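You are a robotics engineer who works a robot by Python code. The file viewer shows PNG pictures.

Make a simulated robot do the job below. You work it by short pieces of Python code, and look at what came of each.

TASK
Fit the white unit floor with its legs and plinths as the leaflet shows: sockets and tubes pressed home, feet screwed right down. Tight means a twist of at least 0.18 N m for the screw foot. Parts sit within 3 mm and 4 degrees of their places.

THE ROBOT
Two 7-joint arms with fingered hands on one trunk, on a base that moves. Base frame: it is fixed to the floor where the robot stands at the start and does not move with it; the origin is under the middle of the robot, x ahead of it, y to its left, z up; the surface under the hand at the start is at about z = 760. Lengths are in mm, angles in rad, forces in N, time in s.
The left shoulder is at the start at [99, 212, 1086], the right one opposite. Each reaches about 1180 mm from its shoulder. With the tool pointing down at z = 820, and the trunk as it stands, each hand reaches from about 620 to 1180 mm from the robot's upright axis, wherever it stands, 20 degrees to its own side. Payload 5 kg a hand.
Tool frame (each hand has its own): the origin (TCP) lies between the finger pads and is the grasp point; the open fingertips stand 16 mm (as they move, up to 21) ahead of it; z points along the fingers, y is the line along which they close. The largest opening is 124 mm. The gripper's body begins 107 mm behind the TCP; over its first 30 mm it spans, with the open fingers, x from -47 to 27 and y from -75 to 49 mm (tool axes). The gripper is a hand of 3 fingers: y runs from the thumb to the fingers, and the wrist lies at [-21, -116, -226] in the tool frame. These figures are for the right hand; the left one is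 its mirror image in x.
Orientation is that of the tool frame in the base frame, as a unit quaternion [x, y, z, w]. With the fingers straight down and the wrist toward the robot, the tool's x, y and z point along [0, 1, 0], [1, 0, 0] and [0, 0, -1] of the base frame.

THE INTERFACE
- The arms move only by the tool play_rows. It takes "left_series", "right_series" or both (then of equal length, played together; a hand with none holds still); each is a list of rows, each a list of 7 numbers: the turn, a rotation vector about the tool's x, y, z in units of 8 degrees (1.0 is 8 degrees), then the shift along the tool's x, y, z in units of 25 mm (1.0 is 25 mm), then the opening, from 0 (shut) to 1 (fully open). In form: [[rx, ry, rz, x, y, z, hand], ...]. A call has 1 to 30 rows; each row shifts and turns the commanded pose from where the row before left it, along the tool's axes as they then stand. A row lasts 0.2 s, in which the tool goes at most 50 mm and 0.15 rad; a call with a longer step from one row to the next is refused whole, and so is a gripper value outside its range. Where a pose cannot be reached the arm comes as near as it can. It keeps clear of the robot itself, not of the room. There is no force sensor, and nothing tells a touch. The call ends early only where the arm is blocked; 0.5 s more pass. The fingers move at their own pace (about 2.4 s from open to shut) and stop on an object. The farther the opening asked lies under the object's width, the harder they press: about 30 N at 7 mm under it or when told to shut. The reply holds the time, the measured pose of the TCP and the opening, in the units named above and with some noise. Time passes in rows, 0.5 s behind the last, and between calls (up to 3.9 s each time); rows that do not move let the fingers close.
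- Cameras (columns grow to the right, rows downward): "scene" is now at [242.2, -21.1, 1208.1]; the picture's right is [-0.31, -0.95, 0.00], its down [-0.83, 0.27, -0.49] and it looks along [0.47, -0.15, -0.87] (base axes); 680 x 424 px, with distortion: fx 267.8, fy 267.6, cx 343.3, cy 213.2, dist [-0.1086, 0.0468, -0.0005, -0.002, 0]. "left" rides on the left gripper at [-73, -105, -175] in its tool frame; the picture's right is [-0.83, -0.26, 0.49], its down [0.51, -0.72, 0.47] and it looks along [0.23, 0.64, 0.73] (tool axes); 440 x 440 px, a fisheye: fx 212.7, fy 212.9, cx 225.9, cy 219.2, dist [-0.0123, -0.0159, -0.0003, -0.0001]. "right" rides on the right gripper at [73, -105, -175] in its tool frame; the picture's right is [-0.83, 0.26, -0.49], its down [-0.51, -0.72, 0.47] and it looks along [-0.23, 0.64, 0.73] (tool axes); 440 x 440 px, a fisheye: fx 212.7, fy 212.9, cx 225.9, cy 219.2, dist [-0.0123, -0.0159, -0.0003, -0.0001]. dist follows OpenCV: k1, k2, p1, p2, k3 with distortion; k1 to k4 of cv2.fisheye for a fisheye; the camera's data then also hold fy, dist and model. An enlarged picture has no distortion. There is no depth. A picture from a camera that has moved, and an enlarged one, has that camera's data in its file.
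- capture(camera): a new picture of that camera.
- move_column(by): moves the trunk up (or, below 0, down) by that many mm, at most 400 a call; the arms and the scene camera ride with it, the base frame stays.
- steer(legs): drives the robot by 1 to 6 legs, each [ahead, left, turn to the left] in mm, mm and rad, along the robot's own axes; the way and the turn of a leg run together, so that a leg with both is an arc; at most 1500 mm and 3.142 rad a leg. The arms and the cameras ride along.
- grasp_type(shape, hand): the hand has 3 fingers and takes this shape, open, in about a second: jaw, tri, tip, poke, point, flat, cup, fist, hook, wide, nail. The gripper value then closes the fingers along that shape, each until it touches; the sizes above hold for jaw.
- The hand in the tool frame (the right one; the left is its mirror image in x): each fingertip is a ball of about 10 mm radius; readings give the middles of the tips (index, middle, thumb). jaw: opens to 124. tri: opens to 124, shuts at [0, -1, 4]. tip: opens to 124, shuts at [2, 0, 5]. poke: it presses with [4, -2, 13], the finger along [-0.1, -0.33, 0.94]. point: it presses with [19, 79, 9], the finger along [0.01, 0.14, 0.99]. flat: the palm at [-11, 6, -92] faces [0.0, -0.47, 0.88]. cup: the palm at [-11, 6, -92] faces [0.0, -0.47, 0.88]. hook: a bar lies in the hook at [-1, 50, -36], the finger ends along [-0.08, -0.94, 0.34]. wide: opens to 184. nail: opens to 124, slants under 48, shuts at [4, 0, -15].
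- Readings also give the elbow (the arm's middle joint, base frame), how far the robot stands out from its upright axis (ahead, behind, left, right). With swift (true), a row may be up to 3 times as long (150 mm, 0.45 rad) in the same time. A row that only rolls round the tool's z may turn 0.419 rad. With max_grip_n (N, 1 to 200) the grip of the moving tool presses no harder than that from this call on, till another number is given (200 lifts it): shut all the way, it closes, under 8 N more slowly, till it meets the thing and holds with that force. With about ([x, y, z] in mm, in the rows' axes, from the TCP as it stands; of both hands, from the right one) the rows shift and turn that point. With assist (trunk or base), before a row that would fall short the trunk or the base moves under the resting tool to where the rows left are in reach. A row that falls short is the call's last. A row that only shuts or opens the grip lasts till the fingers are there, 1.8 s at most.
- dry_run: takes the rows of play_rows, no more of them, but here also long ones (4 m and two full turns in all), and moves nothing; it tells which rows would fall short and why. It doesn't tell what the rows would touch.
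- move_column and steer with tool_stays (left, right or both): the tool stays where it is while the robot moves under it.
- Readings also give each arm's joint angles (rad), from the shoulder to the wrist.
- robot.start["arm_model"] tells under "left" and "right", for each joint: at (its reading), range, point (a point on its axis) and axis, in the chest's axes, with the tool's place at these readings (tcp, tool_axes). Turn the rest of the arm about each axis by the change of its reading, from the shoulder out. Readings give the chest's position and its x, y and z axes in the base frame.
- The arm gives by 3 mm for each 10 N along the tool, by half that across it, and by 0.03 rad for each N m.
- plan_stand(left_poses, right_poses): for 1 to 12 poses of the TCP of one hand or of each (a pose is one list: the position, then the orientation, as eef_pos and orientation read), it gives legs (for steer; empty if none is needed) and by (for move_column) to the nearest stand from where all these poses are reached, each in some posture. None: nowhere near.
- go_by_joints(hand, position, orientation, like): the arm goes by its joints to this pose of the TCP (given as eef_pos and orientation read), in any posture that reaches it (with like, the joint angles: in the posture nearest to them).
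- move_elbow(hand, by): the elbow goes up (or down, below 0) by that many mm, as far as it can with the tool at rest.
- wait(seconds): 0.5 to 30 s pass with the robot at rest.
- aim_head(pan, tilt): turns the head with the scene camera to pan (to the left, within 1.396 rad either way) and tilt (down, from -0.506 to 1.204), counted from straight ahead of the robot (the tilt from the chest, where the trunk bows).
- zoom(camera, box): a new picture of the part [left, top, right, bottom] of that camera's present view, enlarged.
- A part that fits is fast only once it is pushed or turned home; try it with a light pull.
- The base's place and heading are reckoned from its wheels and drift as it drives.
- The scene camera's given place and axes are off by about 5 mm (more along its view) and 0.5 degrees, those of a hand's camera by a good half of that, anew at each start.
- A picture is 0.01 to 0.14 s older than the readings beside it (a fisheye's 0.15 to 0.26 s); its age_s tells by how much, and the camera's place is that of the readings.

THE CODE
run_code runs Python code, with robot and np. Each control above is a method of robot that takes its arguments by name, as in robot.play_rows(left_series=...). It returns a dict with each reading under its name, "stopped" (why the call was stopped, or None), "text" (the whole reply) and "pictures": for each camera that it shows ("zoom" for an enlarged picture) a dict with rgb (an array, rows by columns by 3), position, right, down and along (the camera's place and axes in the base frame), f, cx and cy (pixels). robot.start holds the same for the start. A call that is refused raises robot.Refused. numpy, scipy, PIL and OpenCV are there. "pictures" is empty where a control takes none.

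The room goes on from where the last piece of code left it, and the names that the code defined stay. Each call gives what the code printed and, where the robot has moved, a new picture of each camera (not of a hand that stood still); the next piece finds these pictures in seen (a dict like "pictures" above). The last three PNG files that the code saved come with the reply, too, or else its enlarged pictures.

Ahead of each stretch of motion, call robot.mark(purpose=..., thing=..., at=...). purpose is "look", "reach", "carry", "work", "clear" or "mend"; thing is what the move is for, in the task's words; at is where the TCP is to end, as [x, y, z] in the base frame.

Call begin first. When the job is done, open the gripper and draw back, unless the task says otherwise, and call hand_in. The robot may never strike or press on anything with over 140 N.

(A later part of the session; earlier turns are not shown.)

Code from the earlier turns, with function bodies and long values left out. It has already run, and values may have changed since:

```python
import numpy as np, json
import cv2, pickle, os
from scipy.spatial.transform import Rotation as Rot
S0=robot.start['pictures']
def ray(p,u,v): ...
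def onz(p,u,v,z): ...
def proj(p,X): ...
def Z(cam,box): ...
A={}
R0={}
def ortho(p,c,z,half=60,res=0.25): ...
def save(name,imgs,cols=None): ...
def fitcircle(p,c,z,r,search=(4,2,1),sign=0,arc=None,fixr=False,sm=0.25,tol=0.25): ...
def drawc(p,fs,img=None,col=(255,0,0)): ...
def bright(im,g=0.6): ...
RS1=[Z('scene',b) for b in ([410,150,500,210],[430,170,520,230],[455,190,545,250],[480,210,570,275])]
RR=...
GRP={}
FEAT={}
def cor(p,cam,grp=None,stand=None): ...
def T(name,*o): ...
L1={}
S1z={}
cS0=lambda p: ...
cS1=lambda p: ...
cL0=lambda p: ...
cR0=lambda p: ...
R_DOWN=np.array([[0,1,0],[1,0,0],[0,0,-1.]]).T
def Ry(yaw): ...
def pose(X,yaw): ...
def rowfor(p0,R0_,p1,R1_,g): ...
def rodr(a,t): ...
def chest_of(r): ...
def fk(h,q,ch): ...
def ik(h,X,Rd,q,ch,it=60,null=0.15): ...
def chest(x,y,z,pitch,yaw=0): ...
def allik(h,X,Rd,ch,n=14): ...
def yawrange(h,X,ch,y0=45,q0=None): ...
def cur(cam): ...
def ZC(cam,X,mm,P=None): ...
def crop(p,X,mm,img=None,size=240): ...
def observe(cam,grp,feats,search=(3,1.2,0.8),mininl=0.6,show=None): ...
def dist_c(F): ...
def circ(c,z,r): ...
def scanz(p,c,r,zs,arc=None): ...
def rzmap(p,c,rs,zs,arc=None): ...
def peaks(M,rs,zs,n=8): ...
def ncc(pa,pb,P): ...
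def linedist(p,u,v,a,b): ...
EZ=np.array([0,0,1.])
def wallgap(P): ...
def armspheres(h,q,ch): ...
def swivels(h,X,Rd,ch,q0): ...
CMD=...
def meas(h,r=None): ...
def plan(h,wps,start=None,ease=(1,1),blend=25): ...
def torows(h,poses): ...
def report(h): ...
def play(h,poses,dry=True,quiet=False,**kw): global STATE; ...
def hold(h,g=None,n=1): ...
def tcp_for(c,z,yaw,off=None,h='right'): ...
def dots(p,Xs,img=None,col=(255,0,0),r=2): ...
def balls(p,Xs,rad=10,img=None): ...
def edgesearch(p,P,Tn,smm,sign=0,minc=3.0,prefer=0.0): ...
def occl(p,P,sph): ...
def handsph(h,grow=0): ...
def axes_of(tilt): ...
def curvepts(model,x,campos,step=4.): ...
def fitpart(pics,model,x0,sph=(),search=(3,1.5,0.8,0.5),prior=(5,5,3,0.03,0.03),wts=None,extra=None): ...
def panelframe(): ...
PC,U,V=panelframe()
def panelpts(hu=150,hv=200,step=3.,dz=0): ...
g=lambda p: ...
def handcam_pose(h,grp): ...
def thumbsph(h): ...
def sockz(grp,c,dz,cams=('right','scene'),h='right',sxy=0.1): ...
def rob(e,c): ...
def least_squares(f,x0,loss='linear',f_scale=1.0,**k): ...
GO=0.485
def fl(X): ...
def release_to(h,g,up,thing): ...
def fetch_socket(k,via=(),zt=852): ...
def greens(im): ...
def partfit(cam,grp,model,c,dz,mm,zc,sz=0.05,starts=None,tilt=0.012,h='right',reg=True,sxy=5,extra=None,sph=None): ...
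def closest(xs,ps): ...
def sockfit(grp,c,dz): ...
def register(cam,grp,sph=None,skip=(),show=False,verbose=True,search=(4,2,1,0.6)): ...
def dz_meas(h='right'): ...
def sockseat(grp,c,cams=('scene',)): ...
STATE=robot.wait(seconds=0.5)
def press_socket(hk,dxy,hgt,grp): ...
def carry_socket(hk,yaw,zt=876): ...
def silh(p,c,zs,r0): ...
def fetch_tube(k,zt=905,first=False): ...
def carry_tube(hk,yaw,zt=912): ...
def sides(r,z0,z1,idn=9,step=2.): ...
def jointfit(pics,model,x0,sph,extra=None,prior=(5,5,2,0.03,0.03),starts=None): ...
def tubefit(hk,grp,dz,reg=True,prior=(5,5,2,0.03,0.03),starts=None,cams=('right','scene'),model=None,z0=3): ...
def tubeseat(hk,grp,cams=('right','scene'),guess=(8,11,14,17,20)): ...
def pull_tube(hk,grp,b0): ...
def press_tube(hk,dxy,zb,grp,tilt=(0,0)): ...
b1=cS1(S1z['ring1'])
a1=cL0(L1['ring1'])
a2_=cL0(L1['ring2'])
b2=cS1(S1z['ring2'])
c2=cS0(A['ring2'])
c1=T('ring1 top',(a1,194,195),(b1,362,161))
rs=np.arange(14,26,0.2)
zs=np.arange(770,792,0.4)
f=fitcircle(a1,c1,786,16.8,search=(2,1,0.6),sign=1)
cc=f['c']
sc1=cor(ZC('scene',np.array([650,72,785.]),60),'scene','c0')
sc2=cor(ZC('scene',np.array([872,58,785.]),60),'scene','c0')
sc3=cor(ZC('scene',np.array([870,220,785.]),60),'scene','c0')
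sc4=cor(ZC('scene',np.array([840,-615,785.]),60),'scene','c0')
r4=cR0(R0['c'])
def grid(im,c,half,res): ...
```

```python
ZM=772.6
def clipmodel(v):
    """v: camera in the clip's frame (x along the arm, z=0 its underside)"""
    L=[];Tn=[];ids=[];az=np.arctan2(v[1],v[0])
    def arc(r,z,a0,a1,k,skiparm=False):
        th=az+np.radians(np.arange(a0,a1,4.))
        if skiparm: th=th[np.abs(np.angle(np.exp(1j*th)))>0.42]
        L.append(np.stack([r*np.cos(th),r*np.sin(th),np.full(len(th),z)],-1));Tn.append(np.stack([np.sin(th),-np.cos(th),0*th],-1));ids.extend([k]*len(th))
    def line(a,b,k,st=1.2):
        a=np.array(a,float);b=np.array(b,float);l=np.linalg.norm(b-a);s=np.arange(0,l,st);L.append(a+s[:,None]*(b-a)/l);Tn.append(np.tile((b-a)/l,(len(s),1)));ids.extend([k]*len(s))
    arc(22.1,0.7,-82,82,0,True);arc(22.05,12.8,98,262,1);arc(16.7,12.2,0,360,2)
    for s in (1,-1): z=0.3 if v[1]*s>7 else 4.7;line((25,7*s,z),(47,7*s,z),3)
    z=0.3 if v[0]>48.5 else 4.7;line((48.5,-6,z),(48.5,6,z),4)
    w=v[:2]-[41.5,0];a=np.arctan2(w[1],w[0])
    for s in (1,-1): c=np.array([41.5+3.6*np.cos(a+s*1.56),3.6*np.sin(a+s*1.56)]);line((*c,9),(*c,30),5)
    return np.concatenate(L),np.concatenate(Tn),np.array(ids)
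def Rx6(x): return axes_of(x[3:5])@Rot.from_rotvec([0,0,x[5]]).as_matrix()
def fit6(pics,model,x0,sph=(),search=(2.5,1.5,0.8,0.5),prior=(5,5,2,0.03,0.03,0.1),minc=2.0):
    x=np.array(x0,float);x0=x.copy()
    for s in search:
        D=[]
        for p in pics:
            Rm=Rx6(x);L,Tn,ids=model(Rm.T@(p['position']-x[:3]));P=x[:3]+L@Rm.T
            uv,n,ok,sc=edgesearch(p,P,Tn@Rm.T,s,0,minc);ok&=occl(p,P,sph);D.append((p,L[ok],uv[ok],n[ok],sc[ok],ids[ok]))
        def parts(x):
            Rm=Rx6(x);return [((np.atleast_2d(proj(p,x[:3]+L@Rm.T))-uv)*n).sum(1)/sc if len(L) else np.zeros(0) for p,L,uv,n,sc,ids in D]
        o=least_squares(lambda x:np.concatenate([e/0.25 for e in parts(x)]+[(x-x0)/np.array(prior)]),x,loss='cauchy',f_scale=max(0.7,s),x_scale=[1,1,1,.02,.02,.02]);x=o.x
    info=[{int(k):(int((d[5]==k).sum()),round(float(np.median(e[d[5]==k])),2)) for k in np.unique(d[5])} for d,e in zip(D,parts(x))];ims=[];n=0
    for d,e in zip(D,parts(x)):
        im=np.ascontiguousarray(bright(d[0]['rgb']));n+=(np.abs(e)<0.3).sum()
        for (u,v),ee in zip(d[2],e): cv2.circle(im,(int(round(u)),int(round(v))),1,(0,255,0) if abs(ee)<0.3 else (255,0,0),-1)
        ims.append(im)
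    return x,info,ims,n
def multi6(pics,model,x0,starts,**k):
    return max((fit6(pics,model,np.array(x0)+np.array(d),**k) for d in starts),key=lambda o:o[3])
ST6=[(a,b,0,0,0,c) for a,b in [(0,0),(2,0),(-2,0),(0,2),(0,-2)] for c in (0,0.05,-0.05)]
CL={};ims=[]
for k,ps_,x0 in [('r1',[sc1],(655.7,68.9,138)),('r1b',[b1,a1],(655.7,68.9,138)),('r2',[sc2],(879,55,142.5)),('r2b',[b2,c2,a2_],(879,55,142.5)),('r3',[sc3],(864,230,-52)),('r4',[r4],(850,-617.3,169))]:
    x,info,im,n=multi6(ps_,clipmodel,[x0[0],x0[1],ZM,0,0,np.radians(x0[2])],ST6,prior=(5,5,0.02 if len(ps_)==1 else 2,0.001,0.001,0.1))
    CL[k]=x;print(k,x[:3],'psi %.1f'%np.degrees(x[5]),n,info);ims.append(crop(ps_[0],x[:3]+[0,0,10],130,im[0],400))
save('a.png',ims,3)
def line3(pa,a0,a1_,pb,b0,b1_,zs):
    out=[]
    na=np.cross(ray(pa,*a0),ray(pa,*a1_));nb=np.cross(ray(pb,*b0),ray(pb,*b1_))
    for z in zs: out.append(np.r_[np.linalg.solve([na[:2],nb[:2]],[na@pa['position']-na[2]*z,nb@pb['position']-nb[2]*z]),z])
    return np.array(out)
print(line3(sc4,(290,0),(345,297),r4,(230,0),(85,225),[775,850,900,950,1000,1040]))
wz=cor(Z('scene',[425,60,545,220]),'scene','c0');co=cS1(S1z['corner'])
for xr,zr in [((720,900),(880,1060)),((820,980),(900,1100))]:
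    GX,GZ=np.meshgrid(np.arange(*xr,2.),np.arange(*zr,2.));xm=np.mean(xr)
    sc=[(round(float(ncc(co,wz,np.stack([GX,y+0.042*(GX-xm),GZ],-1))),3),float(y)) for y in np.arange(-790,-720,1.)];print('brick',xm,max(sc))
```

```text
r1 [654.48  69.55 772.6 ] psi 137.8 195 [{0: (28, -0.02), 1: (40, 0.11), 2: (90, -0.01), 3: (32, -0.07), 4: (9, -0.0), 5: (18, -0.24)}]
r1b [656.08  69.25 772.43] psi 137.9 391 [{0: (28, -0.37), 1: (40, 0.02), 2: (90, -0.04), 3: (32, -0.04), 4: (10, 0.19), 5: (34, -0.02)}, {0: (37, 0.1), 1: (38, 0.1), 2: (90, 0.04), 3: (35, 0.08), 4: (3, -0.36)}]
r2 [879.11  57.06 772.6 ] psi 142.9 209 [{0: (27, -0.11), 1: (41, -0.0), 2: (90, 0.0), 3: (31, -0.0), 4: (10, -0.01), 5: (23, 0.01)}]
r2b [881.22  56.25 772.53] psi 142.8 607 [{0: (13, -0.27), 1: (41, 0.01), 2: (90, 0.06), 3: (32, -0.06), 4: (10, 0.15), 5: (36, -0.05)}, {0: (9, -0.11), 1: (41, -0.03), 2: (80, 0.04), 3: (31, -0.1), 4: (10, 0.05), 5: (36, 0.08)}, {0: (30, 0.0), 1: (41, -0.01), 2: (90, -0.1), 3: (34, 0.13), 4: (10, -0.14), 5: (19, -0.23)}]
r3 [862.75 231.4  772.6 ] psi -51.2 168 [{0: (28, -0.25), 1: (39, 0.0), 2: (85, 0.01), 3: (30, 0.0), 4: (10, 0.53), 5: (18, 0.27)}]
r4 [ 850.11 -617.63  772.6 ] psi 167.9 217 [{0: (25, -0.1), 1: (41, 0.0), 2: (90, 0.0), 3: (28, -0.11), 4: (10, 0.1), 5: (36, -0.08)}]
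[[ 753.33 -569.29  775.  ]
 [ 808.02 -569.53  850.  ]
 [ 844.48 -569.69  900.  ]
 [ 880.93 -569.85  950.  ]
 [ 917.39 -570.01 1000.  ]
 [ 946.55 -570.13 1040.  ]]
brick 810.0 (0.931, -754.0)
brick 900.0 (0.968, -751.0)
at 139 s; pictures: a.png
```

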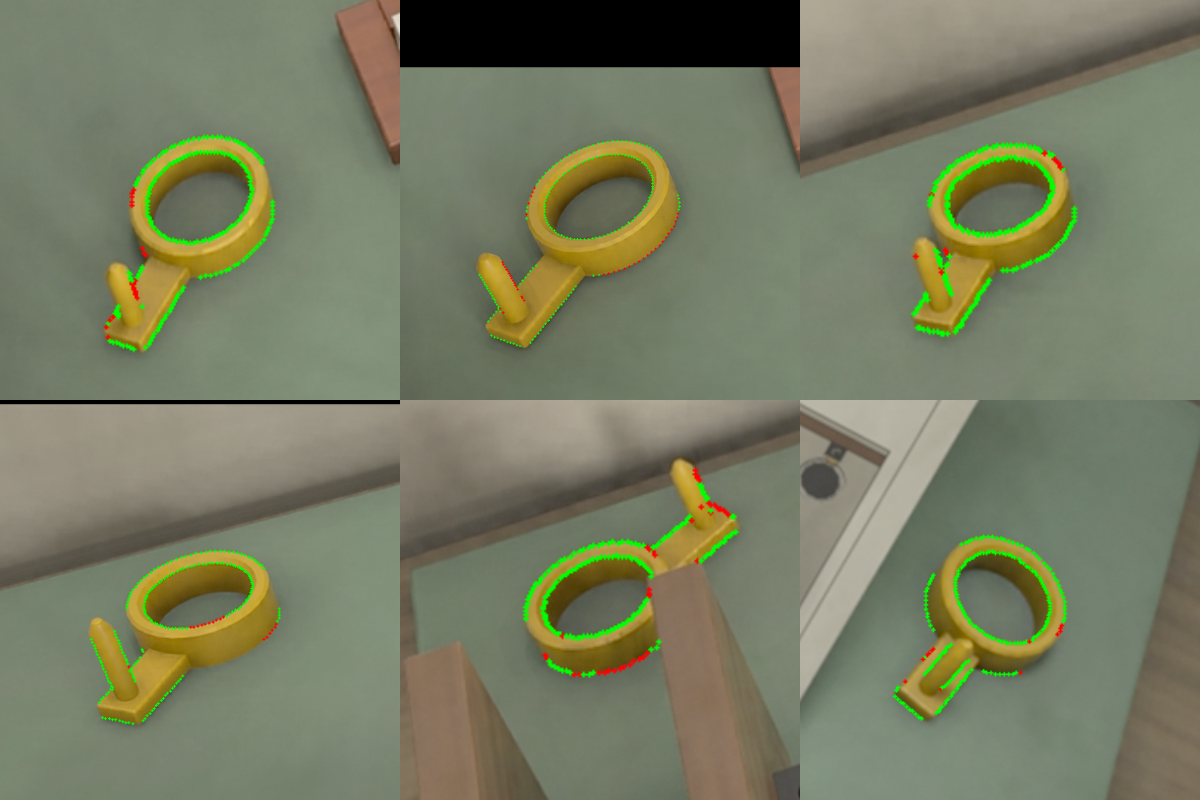

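```python
GREF=np.mean([GRP['scene',g] for g in ('p6','p7','p14','p19','p21','p23')],0);print('ref',GREF[:3],np.degrees(GREF[3:]))
def update_panel(grp='c0'):
    """move the panel in the map so that the scene camera's own error is the usual one"""
    global PC,U,V
    raw=cur('scene');pr_=cor(raw,'scene',grp);GRP['scene','ref']=GREF;pn=cor(raw,'scene','ref');ks=['h1','h2','h3','h4']
    old=np.array([FEAT[k] for k in ks]);new=np.array([onz(pn,*proj(pr_,X),X[2]) for X in old])
    a=old[:,:2]-old[:,:2].mean(0);b=new[:,:2]-new[:,:2].mean(0);an=np.arctan2((a[:,0]*b[:,1]-a[:,1]*b[:,0]).sum(),(a*b).sum())
    fit=new[:,:2].mean(0)+a@np.array([[np.cos(an),np.sin(an)],[-np.sin(an),np.cos(an)]])
    print('panel moved',(fit-old[:,:2]).mean(0),'deg',np.degrees(an),'res',np.abs(fit-new[:,:2]).max())
    for k,f in zip(ks,fit): FEAT[k]=np.r_[f,FEAT[k][2]]
    PC,U,V=panelframe()
update_panel();print([FEAT[k] for k in ('h1','h2','h3','h4')],np.degrees(np.arctan2(U[1],U[0])))
# feet
fa=cR0(RR[6]);fb=cR0(RR[5]);fc=cR0(RR[4]);g0=cS1(RS1[0]);g1=cS1(RS1[1]);g2=cS1(RS1[2])
F1=T('f1',(fa,338,208),(g0,454,180),(cS0(A['s1']),566,130));F2=T('f2',(fb,299,106),(g1,480,147));F3=T('f3',(fb,241,290),(g2,492,127),(fc,371,75))
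print('f4',onz(fc,322,226,F1[2]))
# leaflet plane
LA=np.array([886.5,-146.3,1034.6]);LB=np.array([907,-561,1040.]);LC=onz(cS0(S0['scene']),332,114,775.)
LN=np.cross(LB-LA,LC-LA);LN/=np.linalg.norm(LN);LN*=np.sign(LN[2]);print(LC,LN)
def onplane(p,u,v):
    d=ray(p,u,v);return p['position']+d*((LA-p['position'])@LN)/(d@LN)
print(onplane(sc4,290,0),onplane(sc4,345,297),onplane(r4,230,0),onplane(r4,85,225),onplane(cR0(S0['right']),243,135))
def chestz(z):
    t=(1357-z)/260;return chest(7.7+75*t,66.5,z,13.3+22.9*t)
qR=[0.5,0.75,0,1.4,0.9,-1.1,-0.2];qL=[0.5,0.75,0,1.4,0.9,-1.1,-0.2]
for z in (1250,1210,1170):
    ch=chestz(z);print('chest',z)
    for h,X,y in [('right',[850,-617,788],20),('right',[850,-625,835],5),('right',[499,-367,915],37),('right',[499,-367,834],37),('left',[656,69,788],30),('left',[649,-355,915],-103),('left',[649,-355,834],-103),('left',[881,56,788],25),('left',[626,-66,915],-113),('left',[864,230,788],55),('left',[477,-78,915],-69),('left',[477,-78,834],-69)]:
        q,e,m,P=ik(h,np.array(X,float),Ry(y),qR,ch,it=150,null=0.4);print('  ',h,X,y,'err %.0f margin %.2f'%(e,m),q,P[3])
```

```text
ref [-0.38 -0.13  0.5 ] [-0.02 -0.   -0.04]
panel moved [ 0.62 -0.38] deg -0.1246106292353793 res 0.036884627303095385
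[array([626.57, -66.47, 790.66]), array([477.03, -77.91, 790.65]), array([ 649.05, -355.58,  790.63]), array([ 499.45, -367.05,  790.65])] 4.440315788780929
f1 [ 720.47 -628.81  806.77] [0.78 0.89 1.64]
f2 [ 633.97 -635.74  807.69] [0.59 0.59]
f3 [ 549.9  -643.24  808.41] [0.62 0.78 0.33]
f4 [ 465.95 -650.39  806.77]
[ 739.17 -158.28  775.  ] [-0.87 -0.04  0.49]
[ 866.   -555.02  968.45] [ 760.67 -570.35  782.35] [ 826.22 -568.41  897.59] [ 767.87 -569.34  795.06] [ 908.29 -561.53 1042.23]
chest 1250
   right [850, -617, 788] 20 err 0 margin 0.55 [ 1.32  0.75 -0.33  0.59  1.21 -1.12 -0.93] [ 362.48 -462.77 1052.42]
   right [850, -625, 835] 5 err 0 margin 0.80 [ 1.24  0.83 -0.36  0.84  1.09 -1.07 -0.47] [ 325.8  -490.89 1046.18]
   right [499, -367, 915] 37 err 0 margin 0.32 [-0.13  1.19  0.5   2.19  1.43 -1.09 -0.27] [   3.26 -595.68 1086.15]
   right [499, -367, 834] 37 err 0 margin 0.38 [-0.1   1.14  0.33  2.13  1.34 -0.99 -0.33] [  -3.93 -584.44 1059.1 ]
   left [656, 69, 788] 30 err 0 margin 0.20 [ 0.69 -0.03 -0.54  1.9  -0.45 -1.81  0.88] [225.93 245.2  794.46]
   left [649, -355, 915] -103 err 0 margin 0.21 [ 1.71 -0.19 -1.41  1.05  1.63 -1.09 -0.68] [ 506.4   153.42 1129.83]
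   left [649, -355, 834] -103 err 0 margin 0.19 [ 1.6  -0.21 -1.42  0.97  1.57 -1.05 -0.76] [ 488.96  144.18 1082.19]
   left [881, 56, 788] 25 err 0 margin 0.55 [ 1.47  0.25 -1.25  1.25  0.42 -1.46  1.4 ] [ 477.22  361.21 1026.18]
   left [626, -66, 915] -113 err 0 margin 0.76 [ 1.63  0.38 -1.32  1.62  1.73 -1.24 -0.85] [ 490.23  424.89 1097.46]
   left [864, 230, 788] 55 err 0 margin 0.27 [ 1.09  0.1  -0.44  1.33 -0.27 -1.74  1.21] [386.05 311.31 894.7 ]
   left [477, -78, 915] -69 err 0 margin 0.30 [ 1.57  0.5  -1.42  2.22  0.97 -1.16  0.5 ] [ 461.62  476.16 1077.14]
   left [477, -78, 834] -69 err 0 margin 0.36 [ 1.34  0.49 -1.37  2.15  0.82 -1.16  0.37] [416.17 473.72 991.39]
chest 1210
   right [850, -617, 788] 20 err 0 margin 0.71 [ 1.35  0.83 -0.41  0.74  1.28 -1.14 -0.81] [ 346.75 -489.95 1017.67]
   right [850, -625, 835] 5 err 0 margin 0.90 [ 1.31  0.91 -0.43  0.94  1.16 -1.1  -0.39] [ 318.71 -513.73 1023.51]
   right [499, -367, 915] 37 err 0 margin 0.29 [-0.12  1.21  0.64  2.23  1.49 -1.14 -0.24] [   9.07 -599.72 1059.26]
   right [499, -367, 834] 37 err 0 margin 0.33 [-0.11  1.15  0.47  2.18  1.38 -1.04 -0.3 ] [  -1.72 -588.49 1031.36]
   left [656, 69, 788] 30 err 0 margin 0.13 [ 0.75 -0.09 -0.5   1.97 -0.51 -1.87  0.78] [237.1  217.55 756.29]
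   left [649, -355, 915] -103 err 0 margin 0.23 [ 1.82 -0.17 -1.4   1.11  1.65 -1.11 -0.62] [ 524.47  160.6  1111.7 ]
   left [649, -355, 834] -103 err 0 margin 0.22 [ 1.71 -0.18 -1.42  1.06  1.58 -1.07 -0.68] [ 510.25  155.35 1061.43]
   left [881, 56, 788] 25 err 0 margin 0.51 [ 1.62  0.29 -1.33  1.34  0.52 -1.5   1.45] [ 500.89  380.46 1021.31]
   left [626, -66, 915] -113 err 0 margin 0.75 [ 1.74  0.4  -1.31  1.67  1.76 -1.26 -0.79] [ 506.31  430.27 1078.85]
   left [864, 230, 788] 55 err 0 margin 0.22 [ 1.13  0.02 -0.31  1.41 -0.4  -1.79  1.08] [391.1  277.95 846.47]
   left [477, -78, 915] -69 err 0 margin 0.26 [ 1.73  0.5  -1.43  2.26  1.03 -1.17  0.56] [ 487.64  475.03 1077.24]
   left [477, -78, 834] -69 err 0 margin 0.30 [ 1.52  0.5  -1.41  2.21  0.87 -1.17  0.47] [452.11 475.59 992.12]
chest 1170
   right [850, -617, 788] 20 err 0 margin 0.82 [ 1.41  0.91 -0.48  0.85  1.35 -1.16 -0.73] [ 337.21 -513.31  992.66]
   right [850, -625, 835] 5 err 0 margin 0.89 [ 1.4   0.98 -0.51  1.02  1.22 -1.12 -0.33] [ 314.32 -533.79 1005.7 ]
   right [499, -367, 915] 37 err 0 margin 0.26 [-0.12  1.22  0.78  2.26  1.55 -1.2  -0.22] [  16.53 -603.69 1033.24]
   right [499, -367, 834] 37 err 0 margin 0.28 [-0.11  1.16  0.61  2.23  1.44 -1.09 -0.28] [   2.28 -592.53 1004.48]
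   left [656, 69, 788] 30 err 0 margin 0.07 [ 0.83 -0.15 -0.47  2.03 -0.57 -1.93  0.69] [252.65 189.79 721.67]
   left [649, -355, 915] -103 err 0 margin 0.24 [ 1.93 -0.16 -1.39  1.15  1.67 -1.13 -0.56] [ 540.61  165.41 1094.05]
   left [649, -355, 834] -103 err 0 margin 0.23 [ 1.82 -0.17 -1.41  1.13  1.6  -1.09 -0.61] [ 529.7   163.4  1042.34]
   left [881, 56, 788] 25 err 0 margin 0.48 [ 1.79  0.32 -1.44  1.41  0.64 -1.52  1.52] [ 524.66  396.93 1027.94]
   left [626, -66, 915] -113 err 0 margin 0.72 [ 1.84  0.4  -1.3   1.71  1.79 -1.28 -0.74] [ 521.55  433.48 1059.07]
   left [864, 230, 788] 55 err 0 margin 0.17 [ 1.19 -0.04 -0.23  1.48 -0.5  -1.83  0.97] [401.88 249.13 806.41]
   left [477, -78, 915] -69 err 0 margin 0.22 [ 1.88  0.49 -1.42  2.29  1.11 -1.19  0.61] [ 508.97  472.24 1072.65]
   left [477, -78, 834] -69 err 0 margin 0.25 [ 1.69  0.5  -1.43  2.26  0.94 -1.18  0.54] [483.52 474.86 993.17]
at 139 s; pictures: none, as the robot has not moved
```

```python
def handpts(h,w):
    m=np.array([1 if h=='right' else -1,1,1]);yt=w/2+10;S=[]
    for x in (9,-16):
        a=np.array([x,yt,5]);b=np.array([x,0.55*yt+36,-45]);c=np.array([x,50,-88])
        S.append((a,10))
        for s in np.linspace(0.3,1,4): S.append((a*(1-s)+b*s,14))
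        for s in np.linspace(0.3,1,3): S.append((b*(1-s)+c*s+[3*np.sign(x)*s,0,0],17))
    a=np.array([0,-yt,4]);b=np.array([0,-0.55*yt-32,-42]);c=np.array([-6,-48,-100]);S.append((a,10))
    for s in np.linspace(0.3,1,4): S.append((a*(1-s)+b*s,14))
    for s in np.linspace(0.3,1,3): S.append((b*(1-s)+c*s,15+10*s))
    for x in (-24,8):
        for y,z in [(28,-105),(0,-118),(-25,-130),(-50,-140)]: S.append((np.array([x,y,z]),23))
    S+=[(np.array([-21,-75,-172]),45),(np.array([78,-115,-186]),28),(np.array([40,-100,-180]),18),(np.array([-21,-116,-226]),68)]
    return np.array([s[0]*m for s in S],float),np.array([s[1] for s in S],float)
LU=(LB-LA);LU[2]=0;LU/=np.linalg.norm(LU);LW=np.cross(LN,LU);LW*=-np.sign(LW[2])
def boxd(P,c,ax,half):
    d=np.abs((P-c)@np.array(ax).T)-np.array(half);return np.linalg.norm(np.maximum(d,0),axis=1)+np.minimum(d.max(1),0)
def cyld(P,c,r,z0,z1):
    d=np.stack([np.linalg.norm(P[:,:2]-np.array(c)[:2],axis=1)-r,np.maximum(z0-P[:,2],P[:,2]-z1)],-1);return np.linalg.norm(np.maximum(d,0),axis=1)+np.minimum(d.max(1),0)
FEET={'f1':np.array([720.0,-629.5,807.3]),'f2':np.array([635.0,-636.2,807.3]),'f3':np.array([550.3,-643.,807.3]),'f4':np.array([465.7,-649.8,807.3])}
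OB={'leaflet':lambda P:boxd(P,(LA+LB)/2+LW*151,[LU,LW,LN],[209,153,2]),
    'brick':lambda P:P[:,1]-(-786+0.04*P[:,0]),'back':lambda P:(965-0.06*P[:,1])-P[:,0],
    'table':lambda P:boxd(P,np.array([660,-220,386.]),[U,V,EZ],[300,530,386.6]),
    'cabinet':lambda P:boxd(P,np.array([690,1100,700.]),[U,V,EZ],[270,300,700]),
    'plA':lambda P:boxd(P,np.array([584.5,172,821.]),[U,V,EZ],[201,8,48]),'plB':lambda P:boxd(P,np.array([579.5,237,821.]),[U,V,EZ],[201,8,48])}
LEGTOP={k:881 for k in ('h1','h2','h3','h4')}
for k in LEGTOP: OB[k]=(lambda k:lambda P:np.minimum(cyld(P,FEAT[k],16 if LEGTOP[k]<885 else 27,790,LEGTOP[k]),cyld(P,FEAT[k],22.3,790,819)))(k)
for k in FEET: OB[k]=(lambda k:lambda P:cyld(P,FEET[k],27,780,807.5))(k)
def clear(h,poses,ch=None,q=None,held=None,skip=(),arm=True,lim=25):
    ch=ch or chest_of(STATE);q=np.array(STATE[h+'_joint angles'] if q is None else q);worst={};mm=9;em=0
    for i,(X,R,g) in enumerate(poses):
        L,r=handpts(h,max(g*124,32));P=X+L@R.T;tag=['hand']*len(r)
        if held is not None: P=np.r_[P,X+held[0]@R.T];r=np.r_[r,held[1]];tag+=['held']*len(held[1])
        if arm:
            q,e,m,_=ik(h,X,R,q,ch,it=14,null=0.05);mm=min(mm,m);em=max(em,e);C,rr,_=armspheres(h,q,ch);P=np.r_[P,C[:9]];r=np.r_[r,rr[:9]];tag+=['arm']*9
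        for k,f in OB.items():
            if k in skip: continue
            d=f(P)-r;j=d.argmin()
            if k not in worst or d[j]<worst[k][0]: worst[k]=(round(float(d[j]),1),i,tag[j],int(j))
    print('clear',{k:v for k,v in worst.items() if v[0]<lim},'margin %.2f ikerr %.1f'%(mm,em),'q end',q,'elbow',fk(h,q,ch)[2][3])
    return q
def Rt(yaw,roll=0,pitch=0): return Ry(yaw)@Rot.from_euler('yx',[roll,pitch],degrees=True).as_matrix()
print(Rt(20,-2.5)@np.array([-21,-116,-226.]),Rt(20,0)@np.array([-21,-116,-226.]))
c4=CL['r4'][:3].copy();Rg=Rt(20,-2.5);G4=np.r_[c4[:2],788.3]-Rg@[0,-0.9,0]
chl=chestz(1242);st=(np.r_[CMD['right'][0][:2],912],Ry(35),GO)
W4=[([600,-560,905],12,GO,36),([745,-626,846],5,GO,30),([842,-626,840],6,GO,20)]
ps=plan('right',W4+[(G4+[0,-2,38],Rg,GO,10),(G4,Rg,GO,8)],start=st,blend=30);print(len(ps))
q=clear('right',ps,chl,q=[0,1.1,0.3,2.1,1.3,-1.1,-0.3])
```

```text
[-105.2   -50.13  226.7 ] [-101.82  -59.41  226.  ]
25
clear {'leaflet': (17.4, 22, 'hand', 29), 'brick': (18.5, 19, 'hand', 35), 'table': (0.3, 24, 'hand', 0), 'f1': (22.0, 14, 'hand', 16)} margin 0.33 ikerr 0.0 q end [ 1.3   0.8  -0.41  0.69  1.25 -1.08 -0.86] elbow [ 346.86 -477.57 1041.69]
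at 139 s; pictures: none, as the robot has not moved
```

```python
release_to('right',GO,45,'tube')
play('right',plan('right',[(np.r_[CMD['right'][0][:2],912],Ry(33),GO,14)]))
robot.mark(purpose='reach',thing='clip',at=fl(G4))
STATE=robot.move_column(by=-115,tool_stays='right');report('right');print(STATE['chest axes'],STATE['left_eef_pos'],STATE['left_joint angles'])
ps=plan('right',W4,blend=30)
clear('right',ps)
play('right',ps+ps[-1:]*2);print(STATE['stands out'])
pa=ZC('right',c4+[0,0,15],130);pb=ZC('scene',c4+[-20,0,80],260)
save('a.png',[bright(pa['rgb']),bright(pb['rgb'])],2)
```

```text
right t 141.8 tcp [ 498.4 -363.4  913.6] meas-cmd [-0.84 -0.8   1.6 ] rot [-0.01 -0.26  0.28] w 58.9 tips [[8.4, 40.0, 4.3], [-15.7, 40.4, 4.8], [0.6, -41.6, 4.6]]
   q [-0.023, 0.86, 0.255, 2.068, 1.148, -1.213, -0.365] elbow [-15.5, -513.6, 1048.9] chest [6.9, 67.1, 1356.2] stopped None
right t 143.9 tcp [ 498.9 -363.9  914.1] meas-cmd [-0.34 -1.3   2.1 ] rot [-0.01 -0.26  0.28] w 58.9 tips [[8.4, 40.0, 4.3], [-15.7, 40.4, 4.8], [0.6, -41.6, 4.6]]
   q [0.12, 0.986, 0.524, 2.255, 1.323, -1.328, -0.222] elbow [15.5, -553.1, 982.7] chest [56.9, 67.1, 1235.3] stopped None
[[0.8813, 0.0004, -0.4725], [-0.0005, 1.0, -0.0001], [0.4725, 0.0003, 0.8813]] [715.5, 67.7, 1245.0] [1.965, 0.389, -0.888, 1.85, 0.951, -2.014, 1.077]
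clear {'f1': (22.1, 14, 'hand', 16)} margin 0.29 ikerr 0.0 q end [ 1.26  0.88 -0.3   0.97  1.1  -1.12 -0.44] elbow [ 314.78 -507.86 1024.46]
right t 148.1 tcp [ 841.7 -626.   842.6] meas-cmd [-0.3  0.   2.6] rot [ 0.15  0.17 -0.32] w 59.0 tips [[8.4, 40.0, 4.3], [-15.7, 40.4, 4.8], [0.6, -41.6, 4.6]]
   q [1.243, 0.862, -0.241, 0.974, 1.056, -1.152, -0.44] elbow [318.5, -502.9, 1015.0] chest [56.6, 66.9, 1235.8] stopped None
[926.0, 263.0, 456.0, 788.0]
at 148 s; pictures: scene, right, left, a.png
```

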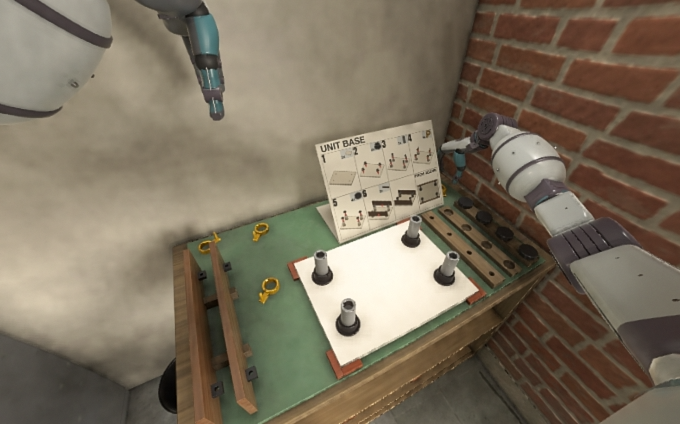

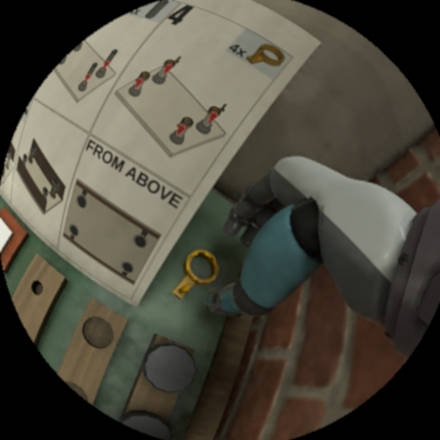

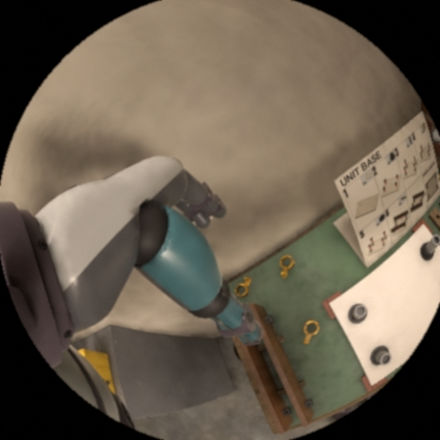

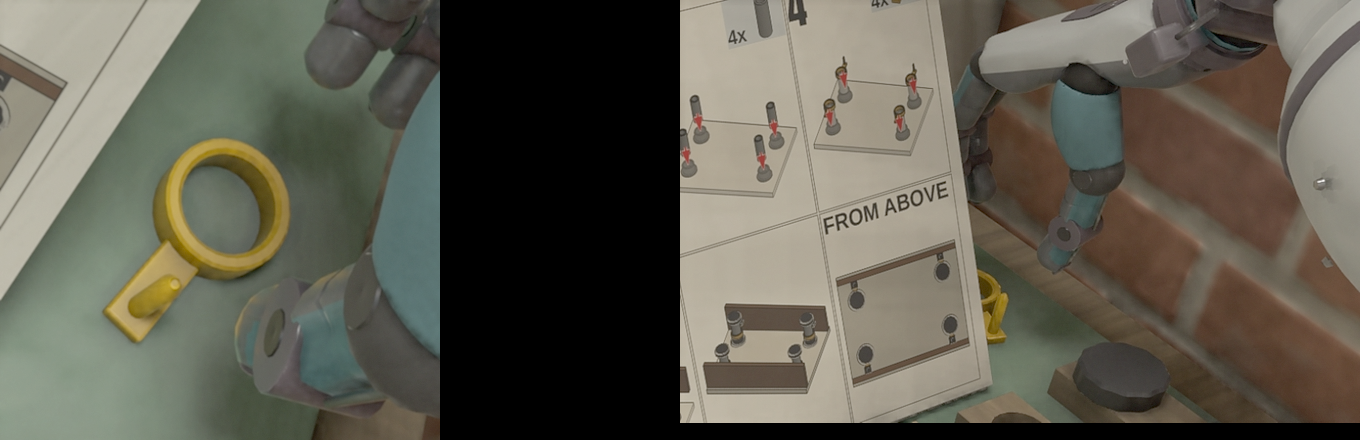

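```python
GRP['right','z']=np.zeros(6)
pa=cor(ZC('right',c4+[-8,0,10],90),'right','z')
pt,Rt_=handcam_pose('right','z');print('tool by camera - cmd',pt-CMD['right'][0],'meas-cmd',meas('right')[0]-CMD['right'][0])
for sz in (0.02,3):
    x,info,im,n=multi6([pa],clipmodel,CL['r4'],ST6,prior=(5,5,sz,0.001,0.001,0.1),sph=thumbsph('right'));print(x[:3],'psi %.1f'%np.degrees(x[5]),n,info)
register('scene','c1')
pb=cor(ZC('scene',c4+[-8,0,10],60),'scene','c1')
print(onplane(pa,200,0),onplane(pa,0,300),onplane(cor(cur('right'),'right','z'),321,43))
save('a.png',[im[0]])
```

```text
tool by camera - cmd [-0.93 -0.53  2.26] meas-cmd [-0.3  0.   2.6]
[ 849.81 -618.05  772.6 ] psi 168.3 222 [{0: (28, -0.11), 1: (41, 0.02), 2: (90, -0.06), 3: (38, -0.1), 4: (4, 0.53), 5: (34, 0.05)}]
[ 849.49 -617.93  773.2 ] psi 168.3 216 [{0: (28, -0.05), 1: (40, 0.06), 2: (90, -0.01), 3: (38, -0.12), 4: (10, 0.43), 5: (34, 0.06)}]
reg scene [-0.09 -0.37  0.39] [-0.03 -0.02 -0.03] n 316 inl 1.00 {0: (90, -0.0), 1: (53, 0.01), 2: (99, -0.05), 3: (74, 0.06)}
[ 817.2  -577.83  881.07] [ 785.69 -581.48  825.45] [ 905.53 -562.89 1037.28]
at 148 s; pictures: a.png
```

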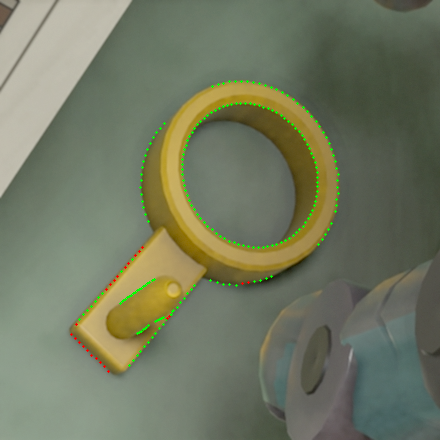

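```python
G4=np.array([849.7+0.9,-618.0+0.5,786.0])-Rg@[0,-0.9,0]
ps=plan('right',[(G4+[0,-1.5,36],Rg,GO,9),(G4,Rg,GO,7)],blend=8)
play('right',ps+ps[-1:]);print(STATE['stands out'])
GRP['right','z']=np.zeros(6)
def clipintool(h,guess,grp='z',sz=3,tilt=0.02,starts=ST6):
    p=cor(ZC(h,guess[:3]+[0,0,12]+12*np.array([np.cos(guess[5]),np.sin(guess[5]),0]),100),h,grp)
    x,info,im,n=multi6([p],clipmodel,guess,starts,prior=(5,5,sz,tilt,tilt,0.1),sph=thumbsph(h));pt,Rt_=handcam_pose(h,grp)
    ax=Rt_.T@Rx6(x)
    print('clip',x[:3],'tilt',np.degrees(x[3:5]),'psi %.1f'%np.degrees(x[5]),n,info);print('   in tool',Rt_.T@(x[:3]-pt),'tool-cmd',pt-CMD[h][0]);return x,im[0]
x,im=clipintool('right',CL['r4'],tilt=0.001)
save('a.png',[im])
```

```text
right t 150.4 tcp [ 851.  -616.6  788.4] meas-cmd [-0.45  0.59  2.4 ] rot [ 0.29 -0.08  0.21] w 59.5 tips [[7.6, 40.7, 5.3], [-15.7, 40.4, 4.8], [0.1, -41.3, 2.9]]
   q [1.299, 0.791, -0.253, 0.78, 1.154, -1.138, -0.84] elbow [345.0, -477.8, 1014.0] chest [56.5, 67.2, 1235.8] stopped None
[938.0, 263.0, 456.0, 801.0]
clip [ 851.37 -616.72  773.39] tilt [-0.05 -0.02] psi 168.1 221 [{0: (27, -0.04), 1: (29, 0.01), 2: (90, 0.01), 3: (38, -0.01), 4: (10, 0.18), 5: (35, 0.04)}]
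   in tool [ 1.34 -1.93 14.38] tool-cmd [1.93 0.42 1.82]
at 150 s; pictures: scene, right, a.png
```

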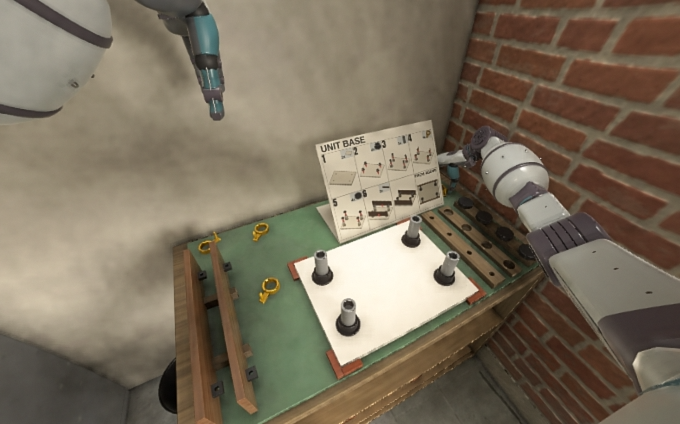

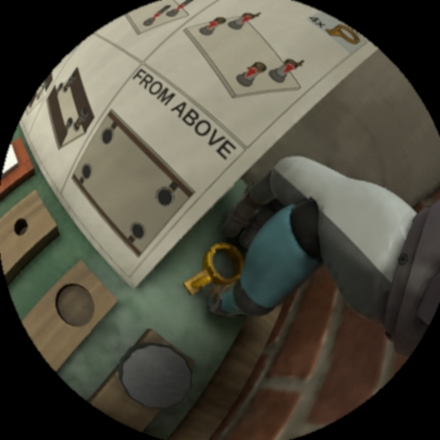

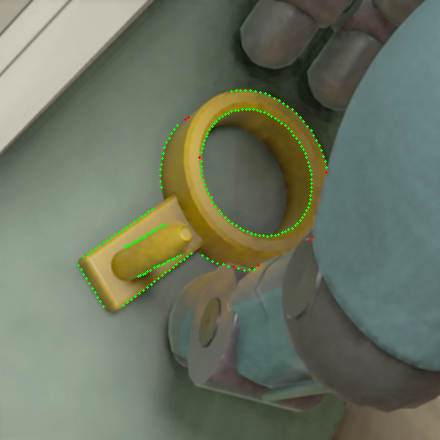

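```python
play('right',hold('right',0.0))
x,im=clipintool('right',x,tilt=0.03)
save('a.png',[im])
```

```text
right t 151.3 tcp [ 851.5 -616.3  788.9] meas-cmd [0.05 0.89 2.9 ] rot [ 0.44 -0.47 -0.04] w 43.2 tips [[8.5, 30.9, 4.3], [-15.5, 28.6, 4.6], [0.0, -33.8, 3.3]]
   q [1.297, 0.791, -0.25, 0.782, 1.157, -1.136, -0.84] elbow [346.1, -479.0, 1014.9] chest [56.5, 67.3, 1235.8] stopped None
clip [ 850.83 -617.96  773.28] tilt [-0.61 -0.57] psi 168.6 206 [{0: (16, -0.04), 1: (27, 0.0), 2: (90, 0.02), 3: (34, 0.0), 4: (10, 0.17), 5: (35, 0.07)}]
   in tool [ 1.2  -1.66 15.56] tool-cmd [ 0.99 -0.77  2.89]
at 151 s; pictures: scene, right, a.png
```

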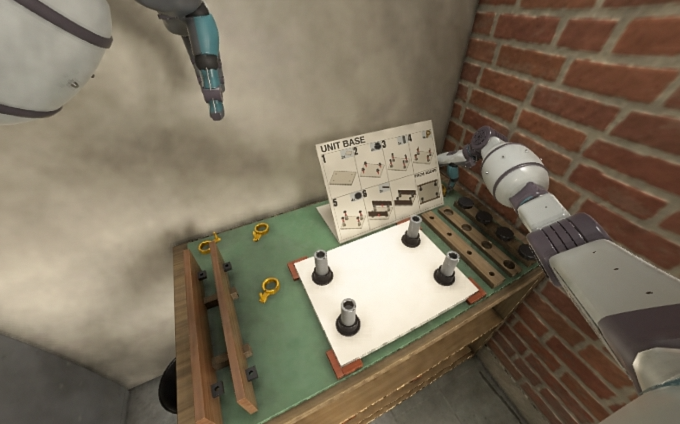

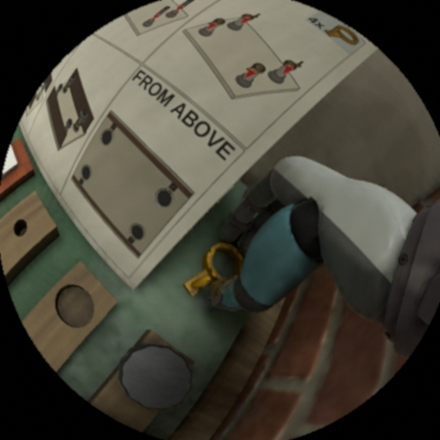

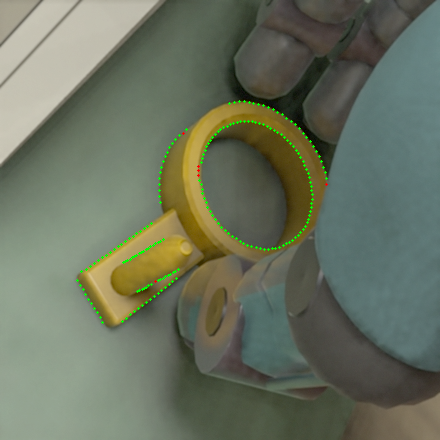

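```python
play('right',hold('right',0.0,3))
x,im=clipintool('right',x,tilt=0.03)
save('a.png',[im])
```

```text
right t 152.4 tcp [ 850.9 -616.7  788.6] meas-cmd [-0.55  0.49  2.6 ] rot [ 0.32 -0.24  0.05] w 31.4 tips [[8.0, 26.7, 5.0], [-15.3, 20.6, 4.0], [-0.4, -28.2, 2.9]]
   q [1.297, 0.791, -0.251, 0.782, 1.155, -1.138, -0.84] elbow [346.1, -479.0, 1014.9] chest [56.4, 67.2, 1235.8] stopped None
clip [ 850.81 -614.3   773.69] tilt [-2.  -0.5] psi 169.4 195 [{0: (16, -0.01), 1: (29, 0.11), 2: (81, 0.0), 3: (38, 0.0), 4: (8, 0.22), 5: (36, -0.01)}]
   in tool [ 3.92  0.31 14.49] tool-cmd [ 0.15 -0.37  2.33]
at 152 s; pictures: scene, right, a.png
```

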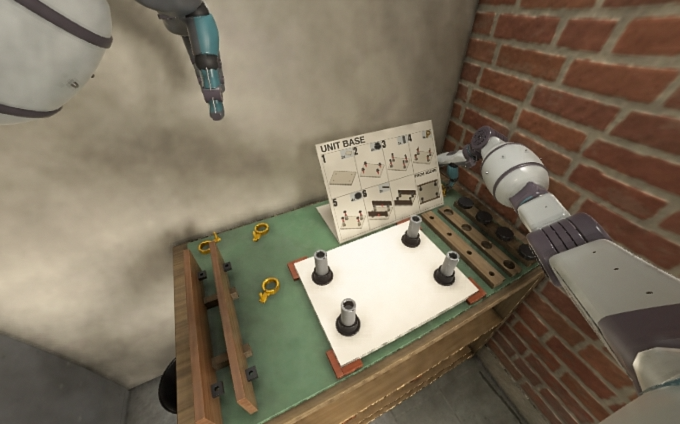

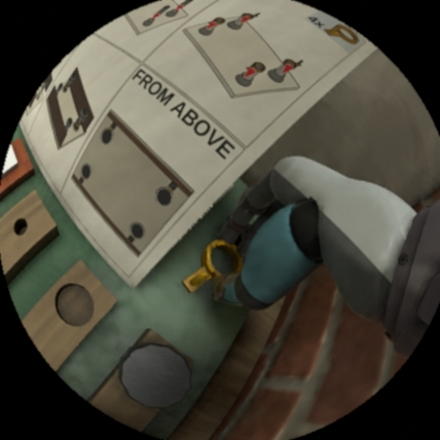

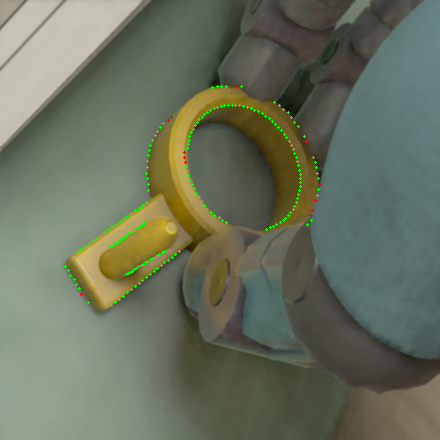

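```python
robot.mark(purpose='carry',thing='clip',at=fl(np.r_[FEAT['h4'][:2],833]))
ps=plan('right',[(G4+[0,0,14],None,None,5)]);play('right',ps+ps[-1:])
x,im=clipintool('right',x+[0,0,13,0,0,0],tilt=0.04)
save('a.png',[im])
```

```text
right t 153.7 tcp [ 849.5 -617.6  801. ] meas-cmd [-1.95 -0.41  1.  ] rot [0.11 0.05 0.11] w 30.4 tips [[9.8, 27.6, 4.9], [-14.8, 21.1, 4.2], [0.1, -27.5, 3.0]]
   q [1.299, 0.801, -0.251, 0.808, 1.152, -1.155, -0.819] elbow [344.8, -482.5, 1017.6] chest [56.8, 67.0, 1235.7] stopped None
clip [ 850.89 -614.08  786.56] tilt [-2.34 -0.79] psi 169.5 197 [{0: (15, -0.06), 1: (29, 0.06), 2: (85, -0.03), 3: (38, 0.0), 4: (10, 0.11), 5: (35, 0.05)}]
   in tool [ 4.15  0.12 14.48] tool-cmd [ 0.49 -0.29  1.2 ]
at 154 s; pictures: scene, right, a.png
```

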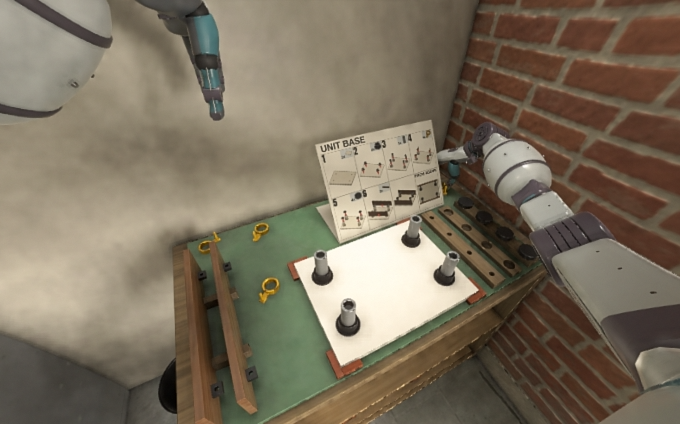

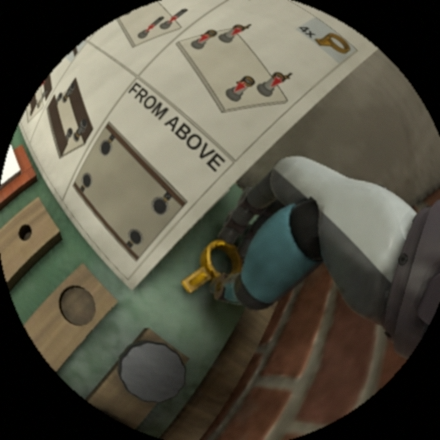

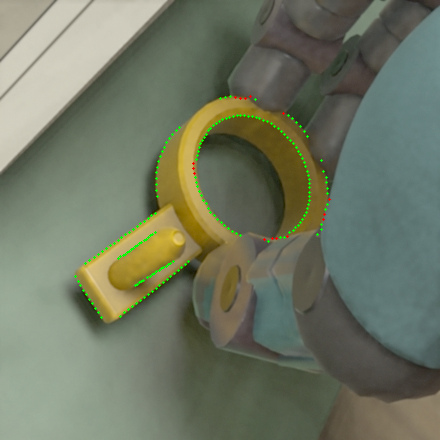

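```python
def inhand(h,x,grp='z'):
    pt,Rt_=handcam_pose(h,grp);return Rt_.T@(x[:3]-pt),Rt_.T@Rx6(x)
def tool_for(ih,X,psi):
    Rc=Rot.from_euler('z',psi,degrees=True).as_matrix();R=Rc@ih[1].T;return np.array(X)-R@ih[0],R
def clipheld(ih):
    L=np.array([[0,0,7],[30,0,3],[44,0,3],[41.5,0,20],[41.5,0,32]]);return ih[0]+L@ih[1].T,np.array([22.5,8,8,4,4])
IH=inhand('right',x);PSI=np.degrees(np.arctan2(U[1],U[0]))
Xh,Rh=tool_for(IH,FEAT['h4']+[0,0,99],PSI+180)
print(Xh,Rot.from_matrix(Rh@R_DOWN.T).as_euler('ZYX',degrees=True))
ps=plan('right',[(G4+[0,-2,38],Rg,None,10),([840,-628,842],6,None,14),([745,-628,852],5,None,26),([610,-540,925],15,None,36),(Xh+[0,0,22],Rh,None,30),(Xh,Rh,None,9)],blend=25)
print(len(ps));clear('right',ps,held=clipheld(IH))
play('right',ps+ps[-1:]*2)
def clipcheck(h,hk,grp,psi,dz,cams=None,sz=2):
    c=FEAT[hk];pics=[]
    for cam in cams or (h,'scene'):
        register(cam,grp);pics.append(cor(ZC(cam,c+[0,0,dz+8]+10*np.array([np.cos(np.radians(psi)),np.sin(np.radians(psi)),0]),110),cam,grp))
    x,info,ims,n=multi6(pics,clipmodel,np.r_[c+[0,0,dz],0,0,np.radians(psi)],ST6,prior=(5,5,sz,0.03,0.03,0.1),sph=thumbsph(h))
    print('clip off',x[:3]-c,'tilt',np.degrees(x[3:5]),'dpsi %.2f'%(np.degrees(x[5])-psi),n,info)
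    if cams is None or h in cams:
        pt,Rt_=handcam_pose(h,grp);print('   in tool',Rt_.T@(x[:3]-pt),'tool-cmd',pt-CMD[h][0])
    for p,im in zip(pics,ims): drawc(p,circ(c,c[2]+89,16.0),im,(0,0,255));drawc(p,circ(c,c[2]+89,10.1),im,(0,0,255))
    save('a.png',ims,2);return x,pics
x,pics=clipcheck('right','h4','k1',PSI+180,99)
```

```text
[ 501.68 -370.59  904.12] [35.02 -0.33  0.15]
24
clear {'leaflet': (16.9, 0, 'hand', 29), 'brick': (18.0, 2, 'hand', 35), 'table': (2.0, 0, 'held', 36), 'h4': (-6.8, 23, 'held', 36), 'f1': (17.5, 8, 'held', 36)} margin 0.29 ikerr 0.0 q end [ 0.03  1.06  0.54  2.22  1.38 -1.23 -0.27] elbow [   5.57 -570.51 1016.21]
right t 159.0 tcp [ 502.2 -370.5  904.1] meas-cmd [ 0.52  0.09 -0.02] rot [-0.01  0.03  0.05] w 29.7 tips [[9.8, 27.6, 4.9], [-16.0, 19.9, 4.0], [1.4, -26.9, 2.6]]
   q [0.115, 0.993, 0.513, 2.222, 1.353, -1.311, -0.281] elbow [11.4, -554.5, 985.9] chest [56.9, 67.0, 1235.1] stopped None
reg right [-0.92  0.09  0.44] [ 0.08 -0.06  0.11] n 257 inl 1.00 {0: (61, 0.03), 1: (25, 0.04), 2: (71, 0.07), 3: (40, 0.02), 22: (60, -0.09)}
reg scene [-0.14 -0.29  0.38] [-0.03 -0.02 -0.04] n 311 inl 1.00 {0: (90, -0.03), 1: (48, 0.05), 2: (99, -0.04), 3: (74, 0.05)}
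clip off [ 0.32  1.03 98.53] tilt [0.92 1.19] dpsi -1.87 355 [{0: (15, 0.16), 1: (28, 0.26), 2: (71, -0.03), 3: (38, 0.02), 4: (10, 0.17), 5: (35, -0.01)}, {0: (26, -0.42), 1: (29, 0.12), 2: (88, 0.01), 3: (31, 0.02), 4: (10, 0.12), 5: (36, 0.12)}]
   in tool [ 5.22  0.09 14.41] tool-cmd [ 0.99  0.15 -0.56]
at 159 s; pictures: scene, right, a.png
```

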